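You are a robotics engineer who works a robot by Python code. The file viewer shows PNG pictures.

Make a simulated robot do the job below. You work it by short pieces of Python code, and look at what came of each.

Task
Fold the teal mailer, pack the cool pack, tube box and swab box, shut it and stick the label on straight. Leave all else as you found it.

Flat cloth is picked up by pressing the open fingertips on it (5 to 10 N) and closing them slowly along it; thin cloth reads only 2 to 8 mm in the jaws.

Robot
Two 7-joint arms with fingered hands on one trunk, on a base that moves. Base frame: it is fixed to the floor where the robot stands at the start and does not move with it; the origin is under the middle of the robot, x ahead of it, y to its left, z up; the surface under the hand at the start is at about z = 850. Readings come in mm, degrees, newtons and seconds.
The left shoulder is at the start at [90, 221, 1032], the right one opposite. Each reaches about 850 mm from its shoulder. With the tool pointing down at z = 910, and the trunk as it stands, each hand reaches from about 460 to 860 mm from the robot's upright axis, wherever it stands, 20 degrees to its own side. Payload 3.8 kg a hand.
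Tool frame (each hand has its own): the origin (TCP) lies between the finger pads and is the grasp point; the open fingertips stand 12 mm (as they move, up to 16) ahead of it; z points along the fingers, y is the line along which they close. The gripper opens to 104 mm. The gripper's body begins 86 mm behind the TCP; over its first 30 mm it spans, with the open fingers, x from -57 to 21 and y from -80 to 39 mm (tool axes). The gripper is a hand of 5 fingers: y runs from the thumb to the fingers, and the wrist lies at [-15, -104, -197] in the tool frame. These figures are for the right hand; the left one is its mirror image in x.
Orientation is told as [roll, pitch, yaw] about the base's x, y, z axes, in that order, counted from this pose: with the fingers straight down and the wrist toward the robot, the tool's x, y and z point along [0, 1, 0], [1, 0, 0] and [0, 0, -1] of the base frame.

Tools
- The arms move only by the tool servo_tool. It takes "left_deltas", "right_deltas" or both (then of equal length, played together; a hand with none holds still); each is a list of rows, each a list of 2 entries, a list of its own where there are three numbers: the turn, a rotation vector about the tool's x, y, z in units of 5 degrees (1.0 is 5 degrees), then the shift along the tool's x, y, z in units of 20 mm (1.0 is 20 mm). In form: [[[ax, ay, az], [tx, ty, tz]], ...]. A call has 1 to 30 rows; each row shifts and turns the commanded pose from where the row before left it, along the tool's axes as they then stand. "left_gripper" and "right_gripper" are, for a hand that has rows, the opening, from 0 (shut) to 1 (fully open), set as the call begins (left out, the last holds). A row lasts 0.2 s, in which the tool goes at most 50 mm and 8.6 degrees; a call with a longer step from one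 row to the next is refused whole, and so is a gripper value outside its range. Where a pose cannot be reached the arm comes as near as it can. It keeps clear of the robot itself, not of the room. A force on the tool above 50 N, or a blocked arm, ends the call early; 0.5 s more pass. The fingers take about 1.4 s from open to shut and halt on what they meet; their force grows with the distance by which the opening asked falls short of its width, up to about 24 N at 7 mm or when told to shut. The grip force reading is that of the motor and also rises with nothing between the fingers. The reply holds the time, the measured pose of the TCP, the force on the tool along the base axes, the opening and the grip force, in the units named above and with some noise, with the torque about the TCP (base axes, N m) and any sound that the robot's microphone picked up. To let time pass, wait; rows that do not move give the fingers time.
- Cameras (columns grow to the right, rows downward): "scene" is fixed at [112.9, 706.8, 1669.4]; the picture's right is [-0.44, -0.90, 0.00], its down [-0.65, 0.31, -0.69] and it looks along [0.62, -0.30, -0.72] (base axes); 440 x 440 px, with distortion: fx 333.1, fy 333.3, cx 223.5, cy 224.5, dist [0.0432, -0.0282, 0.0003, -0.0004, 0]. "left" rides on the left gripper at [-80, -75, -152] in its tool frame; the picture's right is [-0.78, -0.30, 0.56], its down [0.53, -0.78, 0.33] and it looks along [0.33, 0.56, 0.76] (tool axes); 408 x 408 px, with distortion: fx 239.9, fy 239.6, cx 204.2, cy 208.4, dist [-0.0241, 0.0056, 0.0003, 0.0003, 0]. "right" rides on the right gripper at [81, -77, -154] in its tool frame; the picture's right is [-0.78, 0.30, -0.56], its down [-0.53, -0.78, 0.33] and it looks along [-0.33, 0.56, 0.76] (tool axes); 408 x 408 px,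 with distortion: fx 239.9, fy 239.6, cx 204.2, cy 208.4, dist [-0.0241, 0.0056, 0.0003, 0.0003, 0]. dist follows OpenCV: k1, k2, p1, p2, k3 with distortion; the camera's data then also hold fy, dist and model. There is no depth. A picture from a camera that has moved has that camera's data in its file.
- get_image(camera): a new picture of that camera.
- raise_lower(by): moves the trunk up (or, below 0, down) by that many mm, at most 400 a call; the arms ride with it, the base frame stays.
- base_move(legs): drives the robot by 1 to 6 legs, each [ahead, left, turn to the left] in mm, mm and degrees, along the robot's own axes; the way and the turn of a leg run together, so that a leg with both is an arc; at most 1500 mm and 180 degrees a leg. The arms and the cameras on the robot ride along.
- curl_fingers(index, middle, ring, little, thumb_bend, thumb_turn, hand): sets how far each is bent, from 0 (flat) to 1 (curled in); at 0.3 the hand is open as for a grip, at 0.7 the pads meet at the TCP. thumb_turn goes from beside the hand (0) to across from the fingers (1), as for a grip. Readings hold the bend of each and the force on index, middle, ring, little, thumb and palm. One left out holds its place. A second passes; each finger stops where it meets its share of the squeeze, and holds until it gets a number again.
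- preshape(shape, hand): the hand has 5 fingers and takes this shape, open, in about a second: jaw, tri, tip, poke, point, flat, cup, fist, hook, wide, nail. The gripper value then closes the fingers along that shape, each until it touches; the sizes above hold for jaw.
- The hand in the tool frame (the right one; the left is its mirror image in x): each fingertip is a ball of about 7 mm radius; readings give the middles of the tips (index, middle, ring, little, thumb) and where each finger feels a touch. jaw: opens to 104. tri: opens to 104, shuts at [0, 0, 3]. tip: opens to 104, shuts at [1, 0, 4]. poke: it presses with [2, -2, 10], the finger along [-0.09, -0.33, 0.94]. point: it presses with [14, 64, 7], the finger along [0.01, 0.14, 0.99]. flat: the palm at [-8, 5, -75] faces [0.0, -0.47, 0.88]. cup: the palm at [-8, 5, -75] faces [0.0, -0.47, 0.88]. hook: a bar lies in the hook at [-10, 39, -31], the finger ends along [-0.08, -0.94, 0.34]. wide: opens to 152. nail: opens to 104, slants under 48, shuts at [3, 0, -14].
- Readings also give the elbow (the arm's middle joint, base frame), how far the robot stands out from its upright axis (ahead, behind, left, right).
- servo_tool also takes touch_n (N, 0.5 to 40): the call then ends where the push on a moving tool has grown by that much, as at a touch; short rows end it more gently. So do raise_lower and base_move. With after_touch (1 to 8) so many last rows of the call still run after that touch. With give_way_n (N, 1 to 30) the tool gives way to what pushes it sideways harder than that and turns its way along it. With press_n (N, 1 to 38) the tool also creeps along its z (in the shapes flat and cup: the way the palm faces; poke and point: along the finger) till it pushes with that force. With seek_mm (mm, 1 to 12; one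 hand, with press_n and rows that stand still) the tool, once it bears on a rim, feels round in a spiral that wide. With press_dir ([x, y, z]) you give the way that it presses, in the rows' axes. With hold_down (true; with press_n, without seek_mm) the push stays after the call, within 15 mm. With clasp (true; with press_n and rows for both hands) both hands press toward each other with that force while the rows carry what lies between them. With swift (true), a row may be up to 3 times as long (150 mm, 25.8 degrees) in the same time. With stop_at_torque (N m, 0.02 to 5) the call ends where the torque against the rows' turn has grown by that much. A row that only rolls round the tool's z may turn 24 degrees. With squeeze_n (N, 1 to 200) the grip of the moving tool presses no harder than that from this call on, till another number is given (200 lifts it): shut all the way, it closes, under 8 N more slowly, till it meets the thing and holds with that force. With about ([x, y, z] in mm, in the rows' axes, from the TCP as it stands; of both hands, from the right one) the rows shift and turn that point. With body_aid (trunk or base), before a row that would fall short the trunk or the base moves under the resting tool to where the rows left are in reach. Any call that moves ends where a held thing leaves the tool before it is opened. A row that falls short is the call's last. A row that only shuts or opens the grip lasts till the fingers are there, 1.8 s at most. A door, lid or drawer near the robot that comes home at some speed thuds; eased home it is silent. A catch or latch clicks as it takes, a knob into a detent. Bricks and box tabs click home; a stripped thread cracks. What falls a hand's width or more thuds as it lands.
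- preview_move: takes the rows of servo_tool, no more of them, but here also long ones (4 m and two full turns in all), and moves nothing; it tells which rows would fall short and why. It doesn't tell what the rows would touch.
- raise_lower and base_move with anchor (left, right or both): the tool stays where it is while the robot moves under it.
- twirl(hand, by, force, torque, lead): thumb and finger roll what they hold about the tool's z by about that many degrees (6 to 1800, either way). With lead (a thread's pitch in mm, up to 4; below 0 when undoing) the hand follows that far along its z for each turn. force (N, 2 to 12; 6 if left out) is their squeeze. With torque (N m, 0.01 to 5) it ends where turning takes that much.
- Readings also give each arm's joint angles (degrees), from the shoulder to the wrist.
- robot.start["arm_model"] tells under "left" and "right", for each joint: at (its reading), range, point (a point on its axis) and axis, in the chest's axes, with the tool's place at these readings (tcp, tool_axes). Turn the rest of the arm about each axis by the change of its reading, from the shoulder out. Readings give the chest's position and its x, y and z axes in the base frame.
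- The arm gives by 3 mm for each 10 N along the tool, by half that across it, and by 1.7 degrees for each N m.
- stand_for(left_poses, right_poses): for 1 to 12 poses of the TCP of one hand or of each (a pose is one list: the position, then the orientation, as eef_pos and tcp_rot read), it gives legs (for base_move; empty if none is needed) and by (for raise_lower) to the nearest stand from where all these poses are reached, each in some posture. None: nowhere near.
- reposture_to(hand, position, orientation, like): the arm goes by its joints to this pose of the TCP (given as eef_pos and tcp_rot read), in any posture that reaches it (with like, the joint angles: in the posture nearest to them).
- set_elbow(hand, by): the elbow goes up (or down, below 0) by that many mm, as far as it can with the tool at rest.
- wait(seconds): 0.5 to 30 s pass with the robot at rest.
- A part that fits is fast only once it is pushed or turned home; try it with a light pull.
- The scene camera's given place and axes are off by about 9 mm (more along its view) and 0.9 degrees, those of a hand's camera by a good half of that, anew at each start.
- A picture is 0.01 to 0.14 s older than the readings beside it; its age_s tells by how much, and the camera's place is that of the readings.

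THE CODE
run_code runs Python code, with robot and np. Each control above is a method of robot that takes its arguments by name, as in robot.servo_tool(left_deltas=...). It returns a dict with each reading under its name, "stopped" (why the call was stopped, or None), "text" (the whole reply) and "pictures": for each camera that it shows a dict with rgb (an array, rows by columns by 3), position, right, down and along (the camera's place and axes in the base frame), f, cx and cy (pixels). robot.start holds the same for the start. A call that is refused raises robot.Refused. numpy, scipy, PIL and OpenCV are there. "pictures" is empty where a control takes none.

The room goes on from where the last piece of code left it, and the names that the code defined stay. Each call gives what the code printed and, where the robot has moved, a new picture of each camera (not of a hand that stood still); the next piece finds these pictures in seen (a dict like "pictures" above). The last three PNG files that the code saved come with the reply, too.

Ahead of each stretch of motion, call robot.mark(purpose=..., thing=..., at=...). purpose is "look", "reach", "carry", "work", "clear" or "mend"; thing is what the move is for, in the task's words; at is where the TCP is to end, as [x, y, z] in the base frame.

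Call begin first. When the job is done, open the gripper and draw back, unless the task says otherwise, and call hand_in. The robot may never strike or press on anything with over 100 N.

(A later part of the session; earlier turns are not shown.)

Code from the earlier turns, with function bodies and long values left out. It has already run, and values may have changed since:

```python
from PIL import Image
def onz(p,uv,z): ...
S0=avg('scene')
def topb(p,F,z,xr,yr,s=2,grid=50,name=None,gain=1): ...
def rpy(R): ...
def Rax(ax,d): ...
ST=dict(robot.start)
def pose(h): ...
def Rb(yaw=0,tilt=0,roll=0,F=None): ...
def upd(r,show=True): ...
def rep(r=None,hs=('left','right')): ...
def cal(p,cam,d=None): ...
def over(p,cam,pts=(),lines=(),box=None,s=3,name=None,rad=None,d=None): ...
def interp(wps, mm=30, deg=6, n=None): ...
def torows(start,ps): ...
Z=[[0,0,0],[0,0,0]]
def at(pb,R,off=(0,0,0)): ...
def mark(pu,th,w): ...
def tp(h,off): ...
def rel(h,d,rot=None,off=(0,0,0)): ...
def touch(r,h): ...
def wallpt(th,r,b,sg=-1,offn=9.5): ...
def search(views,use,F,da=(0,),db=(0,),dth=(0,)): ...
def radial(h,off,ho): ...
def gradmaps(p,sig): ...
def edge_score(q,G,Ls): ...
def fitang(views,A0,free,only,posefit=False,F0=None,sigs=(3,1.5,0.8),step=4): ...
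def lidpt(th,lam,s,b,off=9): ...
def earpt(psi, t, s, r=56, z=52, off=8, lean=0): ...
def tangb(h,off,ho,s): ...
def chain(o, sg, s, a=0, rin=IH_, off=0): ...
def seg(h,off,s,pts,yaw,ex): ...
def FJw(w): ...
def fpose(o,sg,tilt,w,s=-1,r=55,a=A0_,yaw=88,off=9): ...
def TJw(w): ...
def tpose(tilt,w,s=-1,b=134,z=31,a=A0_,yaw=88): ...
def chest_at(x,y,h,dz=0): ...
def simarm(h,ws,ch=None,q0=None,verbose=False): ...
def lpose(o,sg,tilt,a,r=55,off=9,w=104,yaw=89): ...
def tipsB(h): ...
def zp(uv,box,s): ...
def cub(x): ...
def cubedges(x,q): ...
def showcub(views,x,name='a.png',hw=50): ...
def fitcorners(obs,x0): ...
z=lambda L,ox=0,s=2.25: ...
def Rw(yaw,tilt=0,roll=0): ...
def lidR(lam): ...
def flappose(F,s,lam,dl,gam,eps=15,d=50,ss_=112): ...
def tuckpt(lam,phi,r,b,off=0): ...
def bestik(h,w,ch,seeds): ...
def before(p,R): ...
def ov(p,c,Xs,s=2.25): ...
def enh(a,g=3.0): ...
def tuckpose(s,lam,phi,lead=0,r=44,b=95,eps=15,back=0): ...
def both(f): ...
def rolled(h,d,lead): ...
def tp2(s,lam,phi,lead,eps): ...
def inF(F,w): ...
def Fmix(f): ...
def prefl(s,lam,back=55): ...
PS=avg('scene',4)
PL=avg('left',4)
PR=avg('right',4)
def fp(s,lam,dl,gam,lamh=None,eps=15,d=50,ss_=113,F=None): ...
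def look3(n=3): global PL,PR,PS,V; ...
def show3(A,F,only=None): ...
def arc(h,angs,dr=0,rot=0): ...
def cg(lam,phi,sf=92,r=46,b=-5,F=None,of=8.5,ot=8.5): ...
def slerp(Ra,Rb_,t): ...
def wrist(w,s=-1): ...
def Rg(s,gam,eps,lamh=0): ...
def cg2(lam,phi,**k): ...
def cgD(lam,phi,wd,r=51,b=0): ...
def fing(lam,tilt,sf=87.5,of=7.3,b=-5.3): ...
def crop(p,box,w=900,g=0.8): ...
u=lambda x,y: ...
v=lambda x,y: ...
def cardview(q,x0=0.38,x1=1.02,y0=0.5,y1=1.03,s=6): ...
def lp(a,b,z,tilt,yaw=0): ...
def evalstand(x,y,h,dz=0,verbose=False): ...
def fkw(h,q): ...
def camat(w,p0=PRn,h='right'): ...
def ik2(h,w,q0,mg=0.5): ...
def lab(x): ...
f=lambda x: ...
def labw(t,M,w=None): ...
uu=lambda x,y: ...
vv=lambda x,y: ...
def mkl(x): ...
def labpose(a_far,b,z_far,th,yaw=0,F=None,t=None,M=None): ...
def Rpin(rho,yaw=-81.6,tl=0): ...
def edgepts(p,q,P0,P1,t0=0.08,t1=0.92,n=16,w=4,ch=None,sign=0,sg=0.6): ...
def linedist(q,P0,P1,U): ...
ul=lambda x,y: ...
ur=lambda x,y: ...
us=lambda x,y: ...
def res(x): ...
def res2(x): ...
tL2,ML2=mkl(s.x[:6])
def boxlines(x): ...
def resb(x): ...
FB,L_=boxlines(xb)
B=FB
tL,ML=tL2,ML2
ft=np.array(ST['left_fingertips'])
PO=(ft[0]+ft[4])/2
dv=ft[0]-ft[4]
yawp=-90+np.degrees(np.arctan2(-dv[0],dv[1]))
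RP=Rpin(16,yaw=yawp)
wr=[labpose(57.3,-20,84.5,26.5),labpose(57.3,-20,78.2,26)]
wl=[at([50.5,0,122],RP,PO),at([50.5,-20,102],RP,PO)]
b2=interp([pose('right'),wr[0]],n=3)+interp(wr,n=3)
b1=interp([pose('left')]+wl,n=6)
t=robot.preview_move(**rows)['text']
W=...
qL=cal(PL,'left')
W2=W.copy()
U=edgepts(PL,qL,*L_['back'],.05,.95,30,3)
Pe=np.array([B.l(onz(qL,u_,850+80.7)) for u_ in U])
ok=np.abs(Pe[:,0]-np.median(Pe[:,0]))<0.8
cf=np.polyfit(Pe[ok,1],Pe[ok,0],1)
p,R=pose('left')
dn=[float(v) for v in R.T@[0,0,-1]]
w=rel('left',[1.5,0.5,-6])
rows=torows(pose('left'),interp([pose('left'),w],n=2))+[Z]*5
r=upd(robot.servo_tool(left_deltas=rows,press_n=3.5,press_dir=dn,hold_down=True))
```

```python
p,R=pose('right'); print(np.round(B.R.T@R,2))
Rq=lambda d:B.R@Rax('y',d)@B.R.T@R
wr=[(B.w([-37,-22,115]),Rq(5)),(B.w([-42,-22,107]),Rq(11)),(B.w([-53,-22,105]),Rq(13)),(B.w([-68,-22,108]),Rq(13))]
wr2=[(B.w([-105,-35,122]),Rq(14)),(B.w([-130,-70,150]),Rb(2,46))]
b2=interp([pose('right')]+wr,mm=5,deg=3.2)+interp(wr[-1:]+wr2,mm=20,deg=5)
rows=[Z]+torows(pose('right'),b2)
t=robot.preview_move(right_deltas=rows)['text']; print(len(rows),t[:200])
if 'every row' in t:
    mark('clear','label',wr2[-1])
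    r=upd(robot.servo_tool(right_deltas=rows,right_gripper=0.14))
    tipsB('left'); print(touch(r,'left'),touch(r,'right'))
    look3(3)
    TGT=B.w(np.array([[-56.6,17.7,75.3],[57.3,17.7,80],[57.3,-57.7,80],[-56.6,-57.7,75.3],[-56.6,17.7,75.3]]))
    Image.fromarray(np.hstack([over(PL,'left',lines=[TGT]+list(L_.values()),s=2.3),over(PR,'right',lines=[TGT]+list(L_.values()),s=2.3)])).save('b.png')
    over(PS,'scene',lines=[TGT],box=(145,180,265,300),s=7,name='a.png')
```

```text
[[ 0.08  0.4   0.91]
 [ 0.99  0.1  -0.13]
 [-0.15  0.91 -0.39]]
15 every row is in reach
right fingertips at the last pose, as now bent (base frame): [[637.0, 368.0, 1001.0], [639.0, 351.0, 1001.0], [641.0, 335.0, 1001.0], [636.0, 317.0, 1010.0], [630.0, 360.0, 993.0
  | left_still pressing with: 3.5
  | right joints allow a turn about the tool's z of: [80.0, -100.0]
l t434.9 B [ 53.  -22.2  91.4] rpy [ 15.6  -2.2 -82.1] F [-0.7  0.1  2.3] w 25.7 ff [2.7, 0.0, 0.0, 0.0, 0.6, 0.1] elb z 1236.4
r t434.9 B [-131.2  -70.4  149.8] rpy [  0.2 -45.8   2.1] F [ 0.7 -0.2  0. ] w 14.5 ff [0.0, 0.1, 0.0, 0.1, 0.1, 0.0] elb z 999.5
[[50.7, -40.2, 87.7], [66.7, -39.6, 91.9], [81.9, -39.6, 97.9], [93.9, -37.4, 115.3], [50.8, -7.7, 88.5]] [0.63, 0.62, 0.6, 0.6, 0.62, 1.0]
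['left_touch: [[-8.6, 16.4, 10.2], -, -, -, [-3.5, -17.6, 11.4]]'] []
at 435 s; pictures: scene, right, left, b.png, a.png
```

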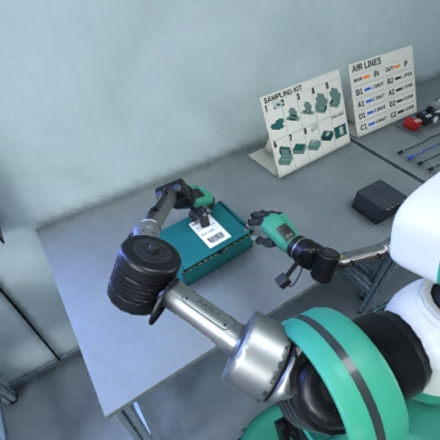

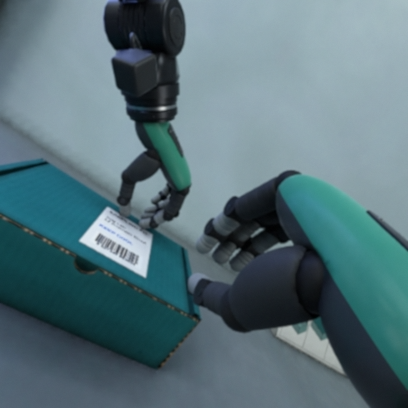

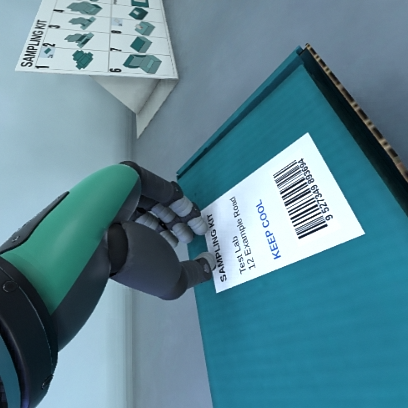

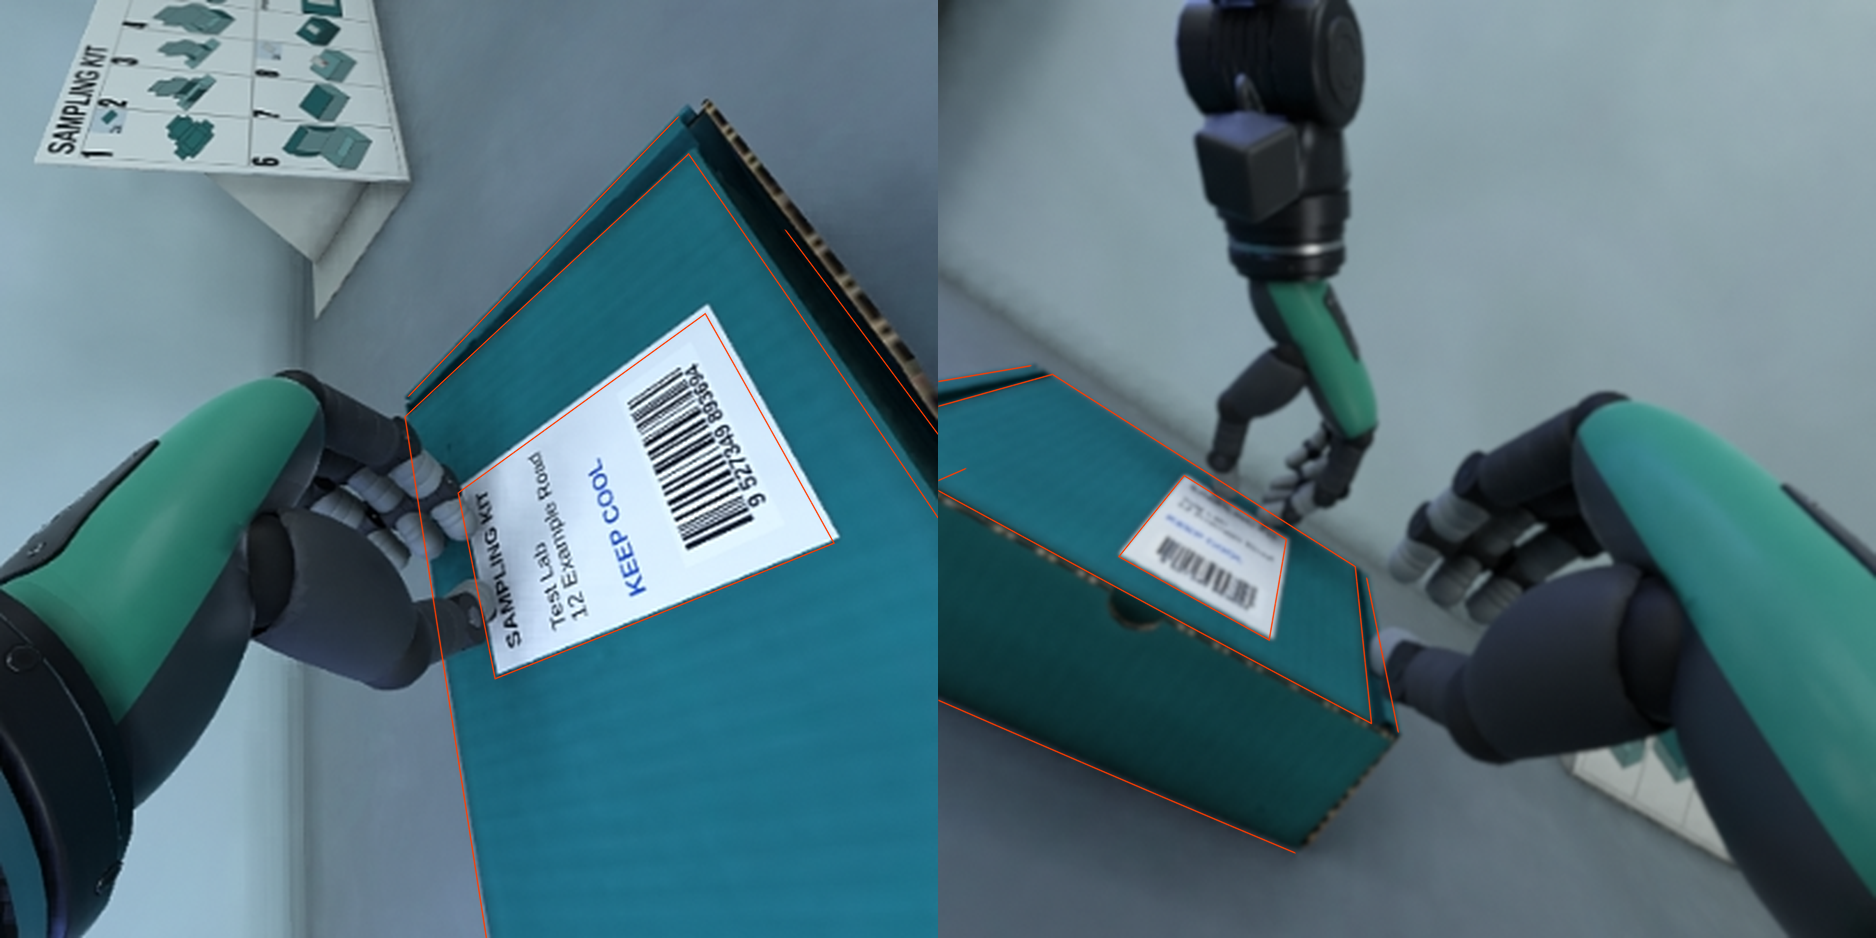

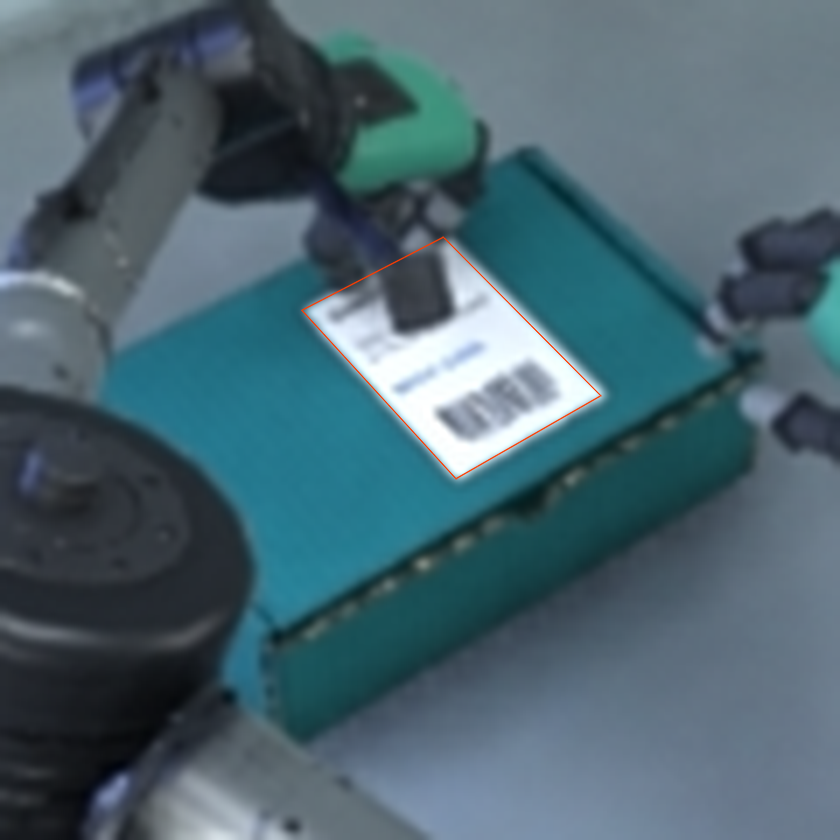

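```python
def lidz(a): return 74.2+(a+76)*(80.7-74.2)/159.3
def press(n=9,k=5):
    p,R=pose('left'); r=upd(robot.servo_tool(left_deltas=[Z]*k,press_n=n,press_dir=[float(v) for v in R.T@[0,0,-1]]),False)
    rep(r,('left',)); tipsB('left'); print(touch(r,'left')); return r
mark('work','label',at([-43,-20,lidz(-43)+7],RP,PO))
r=press(9,4)
for a_,rho in((0,13),(-43,13)):
    Rn=Rpin(rho,yaw=yawp); a0=tp('left',PO)[0]
    w=[rel('left',[-3,0,8]),at([(a0+a_)/2,-20,lidz(a_)+20],Rn,PO),at([a_+3,-20,lidz(a_)+15],Rn,PO),at([a_,-20,lidz(a_)+9],Rn,PO)]
    rows=torows(pose('left'),w); t=robot.preview_move(left_deltas=rows)['text']
    if 'every row' not in t: print(t); break
    r=upd(robot.servo_tool(left_deltas=rows,left_gripper=0.29),False)
    r=press(9,6)
look3(3)
Image.fromarray(np.hstack([over(PL,'left',lines=[TGT]+list(L_.values()),s=2.3),over(PR,'right',lines=[TGT]+list(L_.values()),s=2.3)])).save('b.png')
```

```text
| left_mean force: [-0.9, 0.02, 7.35]
  | right_mean force: [-0.16, -0.28, -0.1]
  | left joints allow a turn about the tool's z of: [10.0, -20.0]
l t435.9 B [ 53.1 -21.7  91.3] rpy [ 15.8  -2.5 -82.1] F [-1.2 -0.2  9.3] w 27.1 ff [3.8, 0.0, 0.0, 0.0, 4.7, 0.1] elb z 1234.3
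[[51.7, -42.2, 86.9], [67.6, -40.1, 91.6], [81.9, -39.1, 98.0], [93.9, -36.8, 115.4], [51.8, -0.6, 87.8]] [0.6, 0.6, 0.6, 0.6, 0.59, 1.0]
['left_touch: [[-9.3, 20.7, 12.3], -, -, -, [-3.3, -25.8, 12.5]]']
  | left_mean force: [1.67, 0.65, 8.52]
  | right_mean force: [-0.11, -0.14, -0.01]
  | left joints allow a turn about the tool's z of: [30.0, -20.0]
l t438.9 B [  3.6 -19.9  90.8] rpy [ 13.1  -2.  -81.4] F [1.3 0.4 8.3] w 30.0 ff [6.2, 0.0, 0.0, 0.0, 2.9, 0.0] elb z 1254.8
[[2.4, -42.9, 86.3], [18.2, -39.9, 90.0], [33.2, -36.5, 96.6], [45.1, -38.1, 113.1], [-0.7, 2.1, 87.0]] [0.58, 0.58, 0.58, 0.58, 0.58, 1.0]
['left_touch: [[-10.1, 23.1, 11.9], -, -, -, [-5.4, -25.8, 11.5]]']
  | left_mean force: [2.71, 1.24, 9.61]
  | right_mean force: [-0.03, -0.12, -0.08]
  | left joints allow a turn about the tool's z of: [50.0, -10.0]
l t441.6 B [-38.8 -21.8  89.7] rpy [ 13.1  -1.9 -82. ] F [2.4 0.5 9.9] w 29.3 ff [2.8, 0.1, 0.1, 0.1, 6.6, 0.0] elb z 1275.9
[[-41.9, -44.2, 84.5], [-24.4, -42.0, 88.9], [-9.4, -38.8, 95.5], [2.5, -40.5, 111.9], [-41.2, 1.2, 86.1]] [0.59, 0.58, 0.58, 0.58, 0.59, 1.0]
['left_touch: [[-10.1, 23.1, 12.0], -, -, -, [-3.8, -26.1, 12.1]]']
at 442 s; pictures: scene, left, b.png
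```

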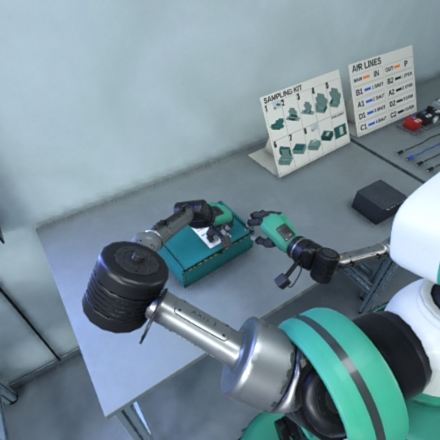

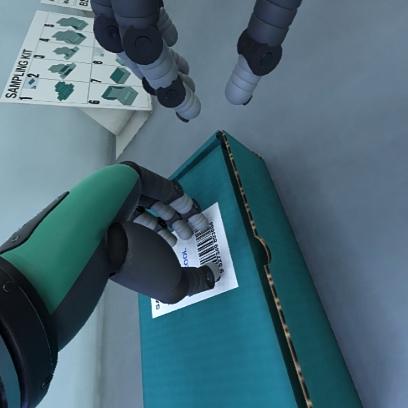

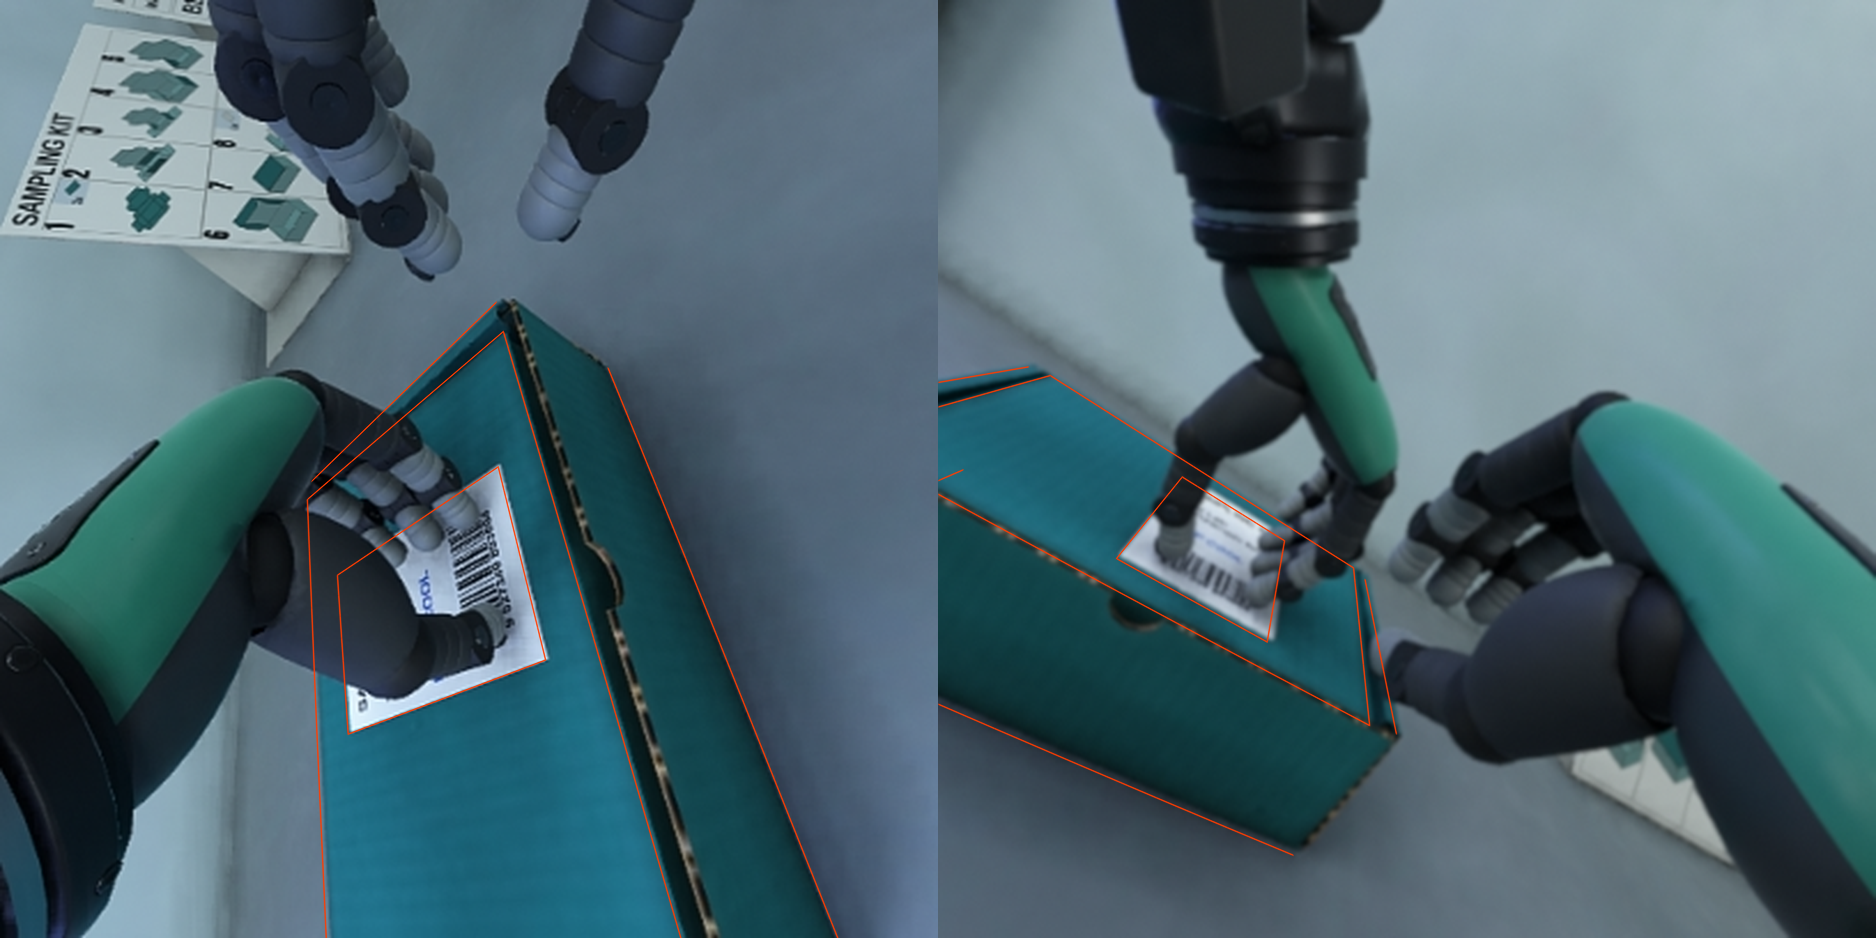

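```python
p,R=pose('left')
wl=[rel('left',[0,2,14]),rel('left',[-4,25,55]),at([-50,150,200],Rpin(14,yaw=-66,tl=12))]
wr=[at([-150,-170,200],Rb(-4,40))]
b1=interp([pose('left')]+wl[:1],n=2)+interp(wl,mm=28,deg=6); b2=[pose('right')]*2+interp([pose('right')]+wr,n=len(b1)-2)
rows=dict(left_deltas=torows(pose('left'),b1),right_deltas=torows(pose('right'),b2))
t=robot.preview_move(**rows)['text']; print(len(b1),t[:200])
if 'every row' in t:
    mark('clear','label',wl[-1])
    r=upd(robot.servo_tool(**{k:v[:2] for k,v in rows.items()}),False)
    r=upd(robot.servo_tool(**{k:v[2:] for k,v in rows.items()},left_gripper=1.0,right_gripper=1.0))
    look3(5)
    Image.fromarray(np.hstack([over(PL,'left',lines=[TGT],s=2.3),over(PR,'right',lines=[TGT],s=2.3)])).save('b.png')
    Image.fromarray(np.hstack([topb(cal(PL,'left'),B,77.5,(-110,110),(-145,145),s=3,grid=0),topb(cal(PS,'scene'),B,77.5,(-110,110),(-145,145),s=3,grid=0)])).save('a.png')
```

```text
10 every row is in reach
left fingertips at the last pose, as now bent (base frame): [[673.0, 570.0, 1047.0], [687.0, 580.0, 1050.0], [700.0, 591.0, 1057.0], [708.0, 598.0, 1073.0], [655.0, 610.0, 1036.0
  | left joints allow a turn about the tool's z of: [150.0, -180.0]
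  | right joints allow a turn about the tool's z of: [70.0, -280.0]
l t444.8 B [-49.3 152.1 196.3] rpy [ 13.  -17.1 -69.2] F [-1.2 -0.3 -0.3] w 103.4 ff [0.0, 0.0, 0.0, 0.1, 0.1, 0.0] elb z 1180.8
r t444.8 B [-151.7 -169.9  200. ] rpy [  0.4 -40.1  -4.5] F [-0.2 -0.1 -0.2] w 98.4 ff [0.0, 0.0, 0.0, 0.0, 0.1, 0.1] elb z 1032.1
at 445 s; pictures: scene, right, left, b.png, a.png
```

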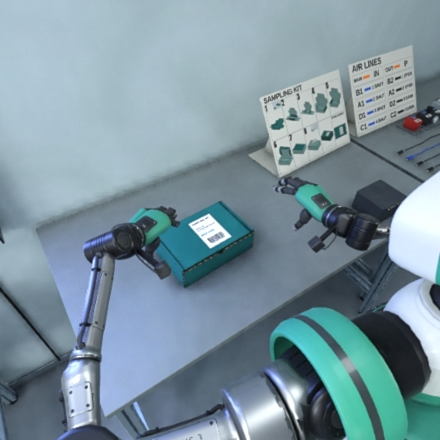

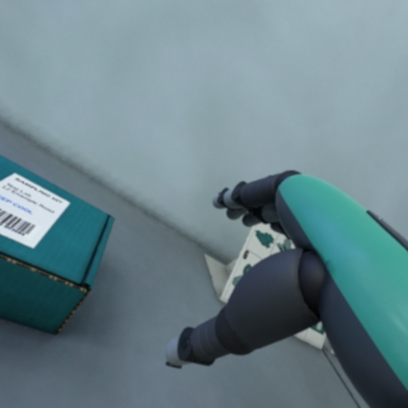

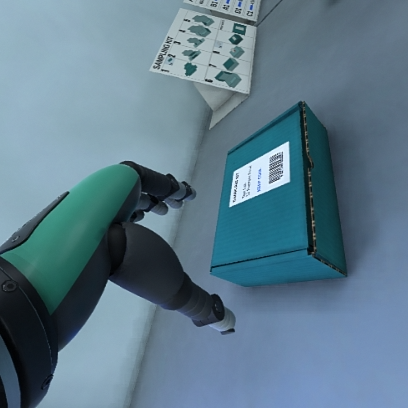

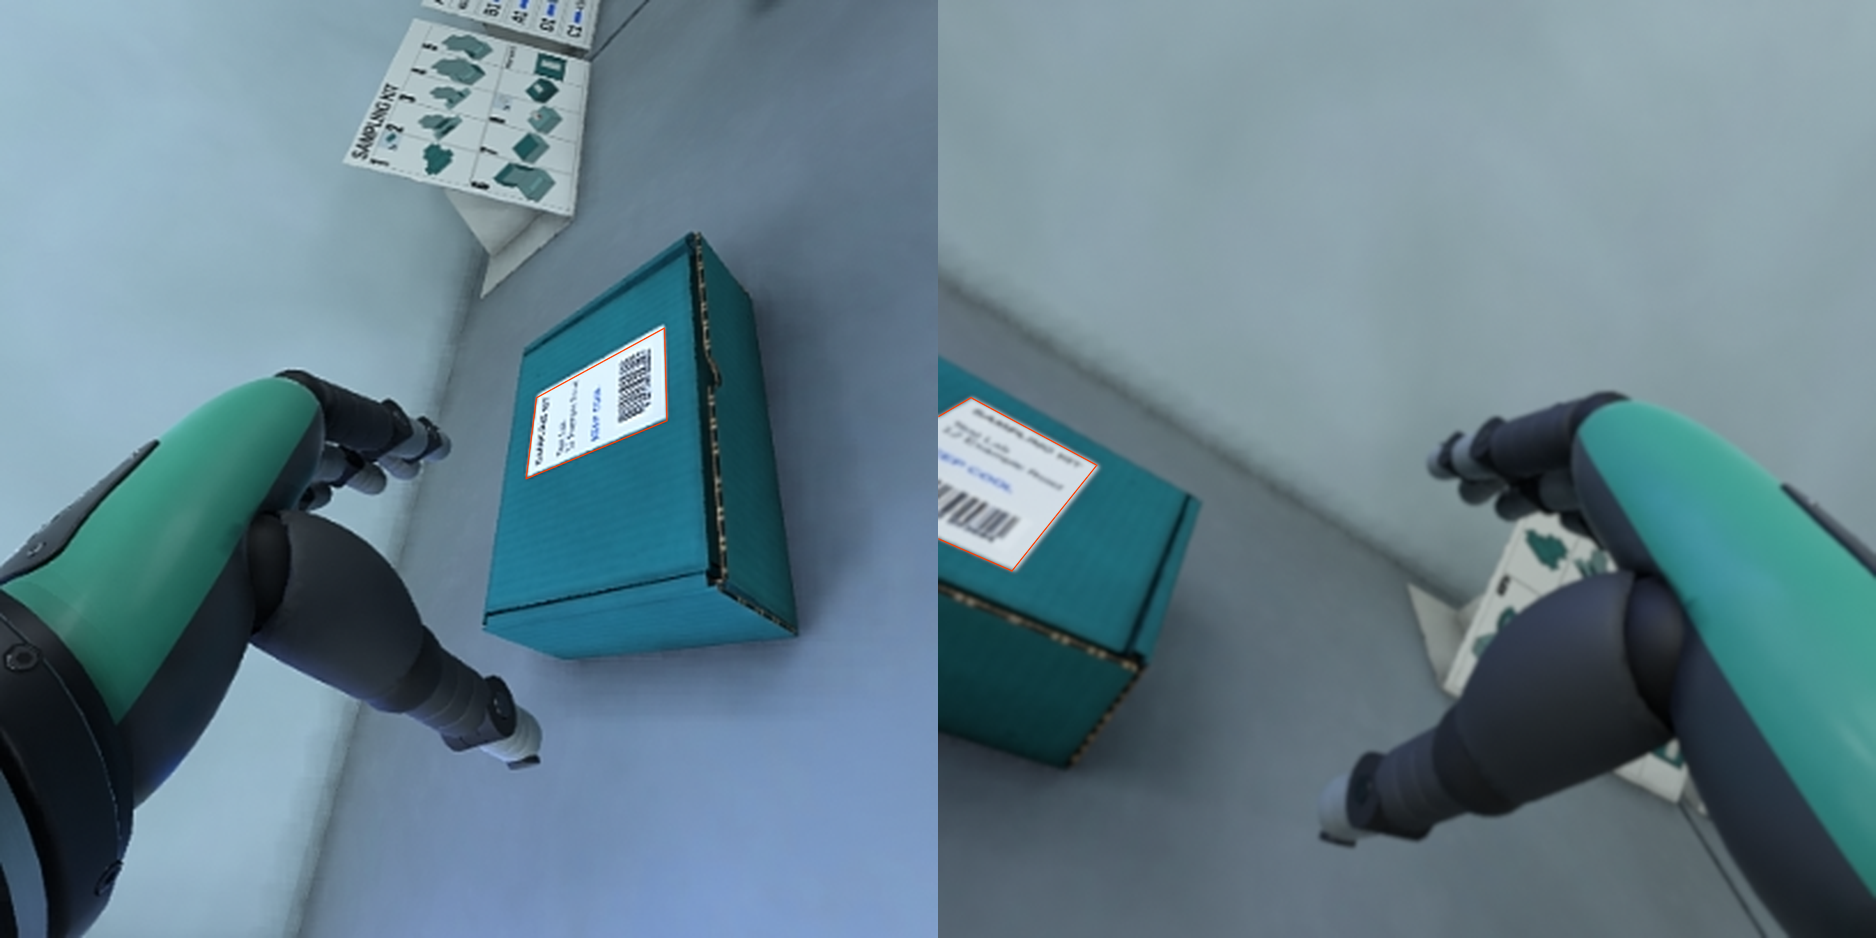

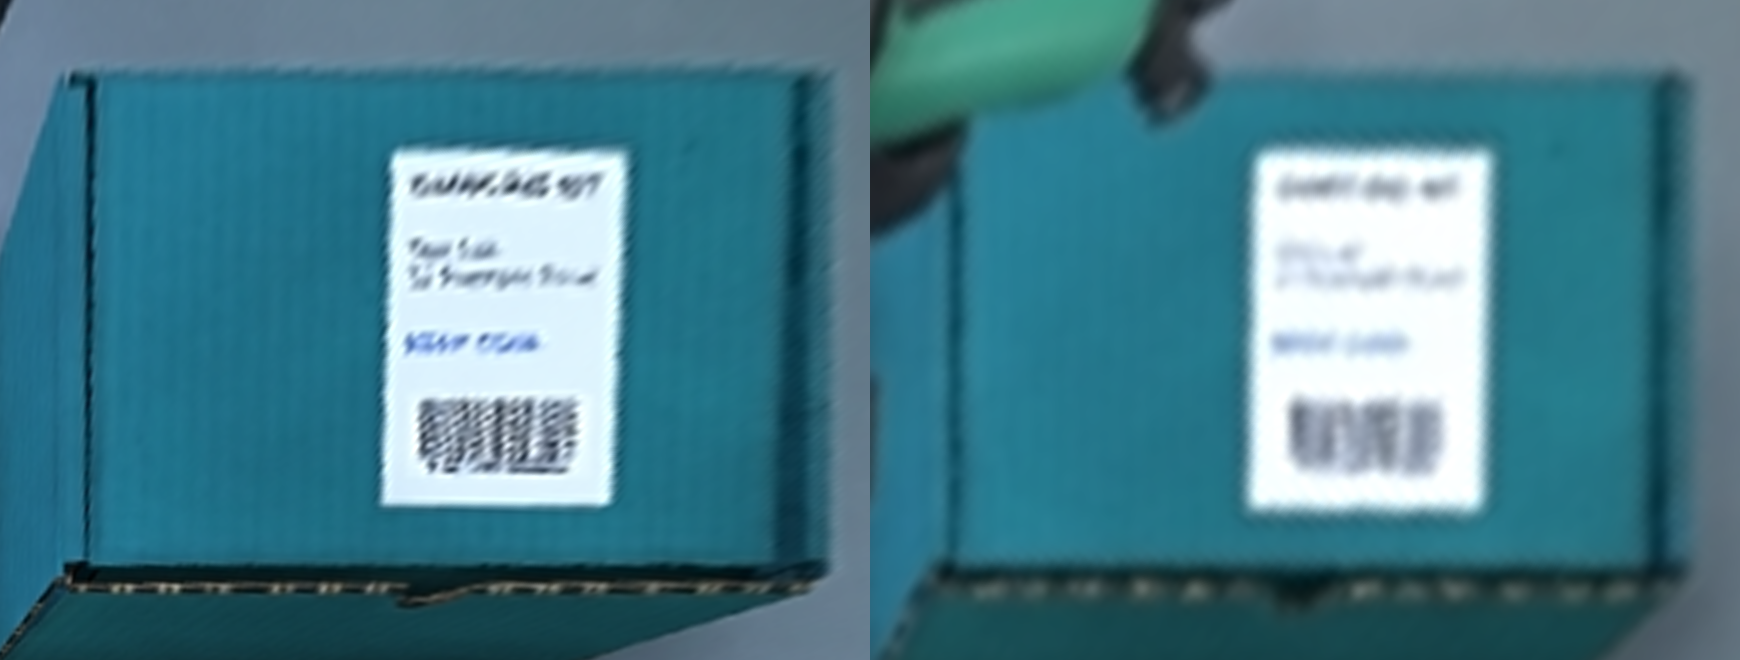

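```python
def onlid(q,u_):
    z=77.5
    for _ in range(4): X=B.l(onz(q,u_,850+z)); z=lidz(X[0])+0.3
    return X
for nm,p_,c in(('left',PL,'left'),('scene',PS,'scene')):
    q=cal(p_,c); out=[]
    for i,j in((0,1),(1,2),(2,3),(3,4)):
        U=edgepts(p_,q,TGT[i],TGT[j],.1,.9,16,2.5,ch=[1,0,0]); X=np.array([onlid(q,u_) for u_ in U])
        if i%2==0: cf=np.polyfit(X[:,0],X[:,1],1); out.append(('side b',round(np.polyval(cf,0),1),round(np.degrees(np.arctan(cf[0])),1)))
        else: cf=np.polyfit(X[:,1],X[:,0],1); out.append(('end a',round(np.polyval(cf,-20),1),round(-np.degrees(np.arctan(cf[0])),1)))
    print(nm,[(o[0],float(o[1]),float(o[2])) for o in out])
Image.fromarray(np.hstack([crop(S0,(0,0,440,440),900,1),crop(PS,(0,0,440,440),900,1)])).save('a.png')
```

```text
left [('side b', 16.2, 0.3), ('end a', 56.8, -0.4), ('side b', -61.0, 0.4), ('end a', -56.7, 0.2)]
scene [('side b', 17.9, 0.2), ('end a', 57.4, -0.3), ('side b', -60.3, 0.1), ('end a', -57.9, -0.0)]
at 445 s; pictures: a.png
```

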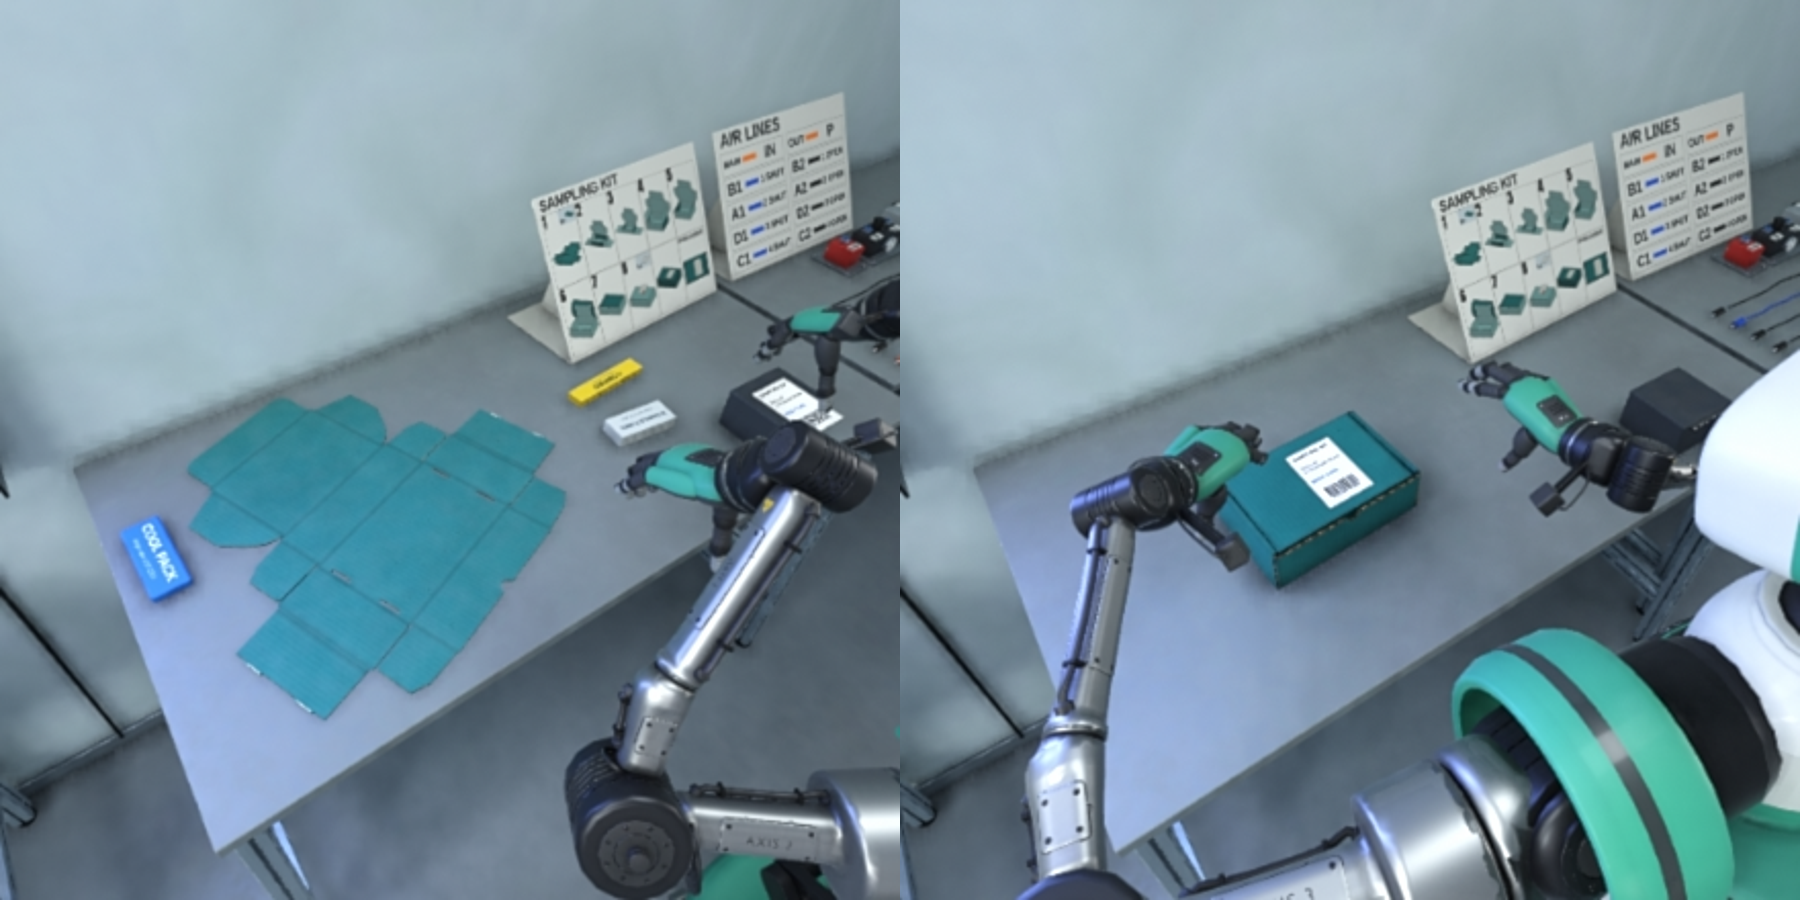

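Request:
hand_in()

```text
Handed in.
```

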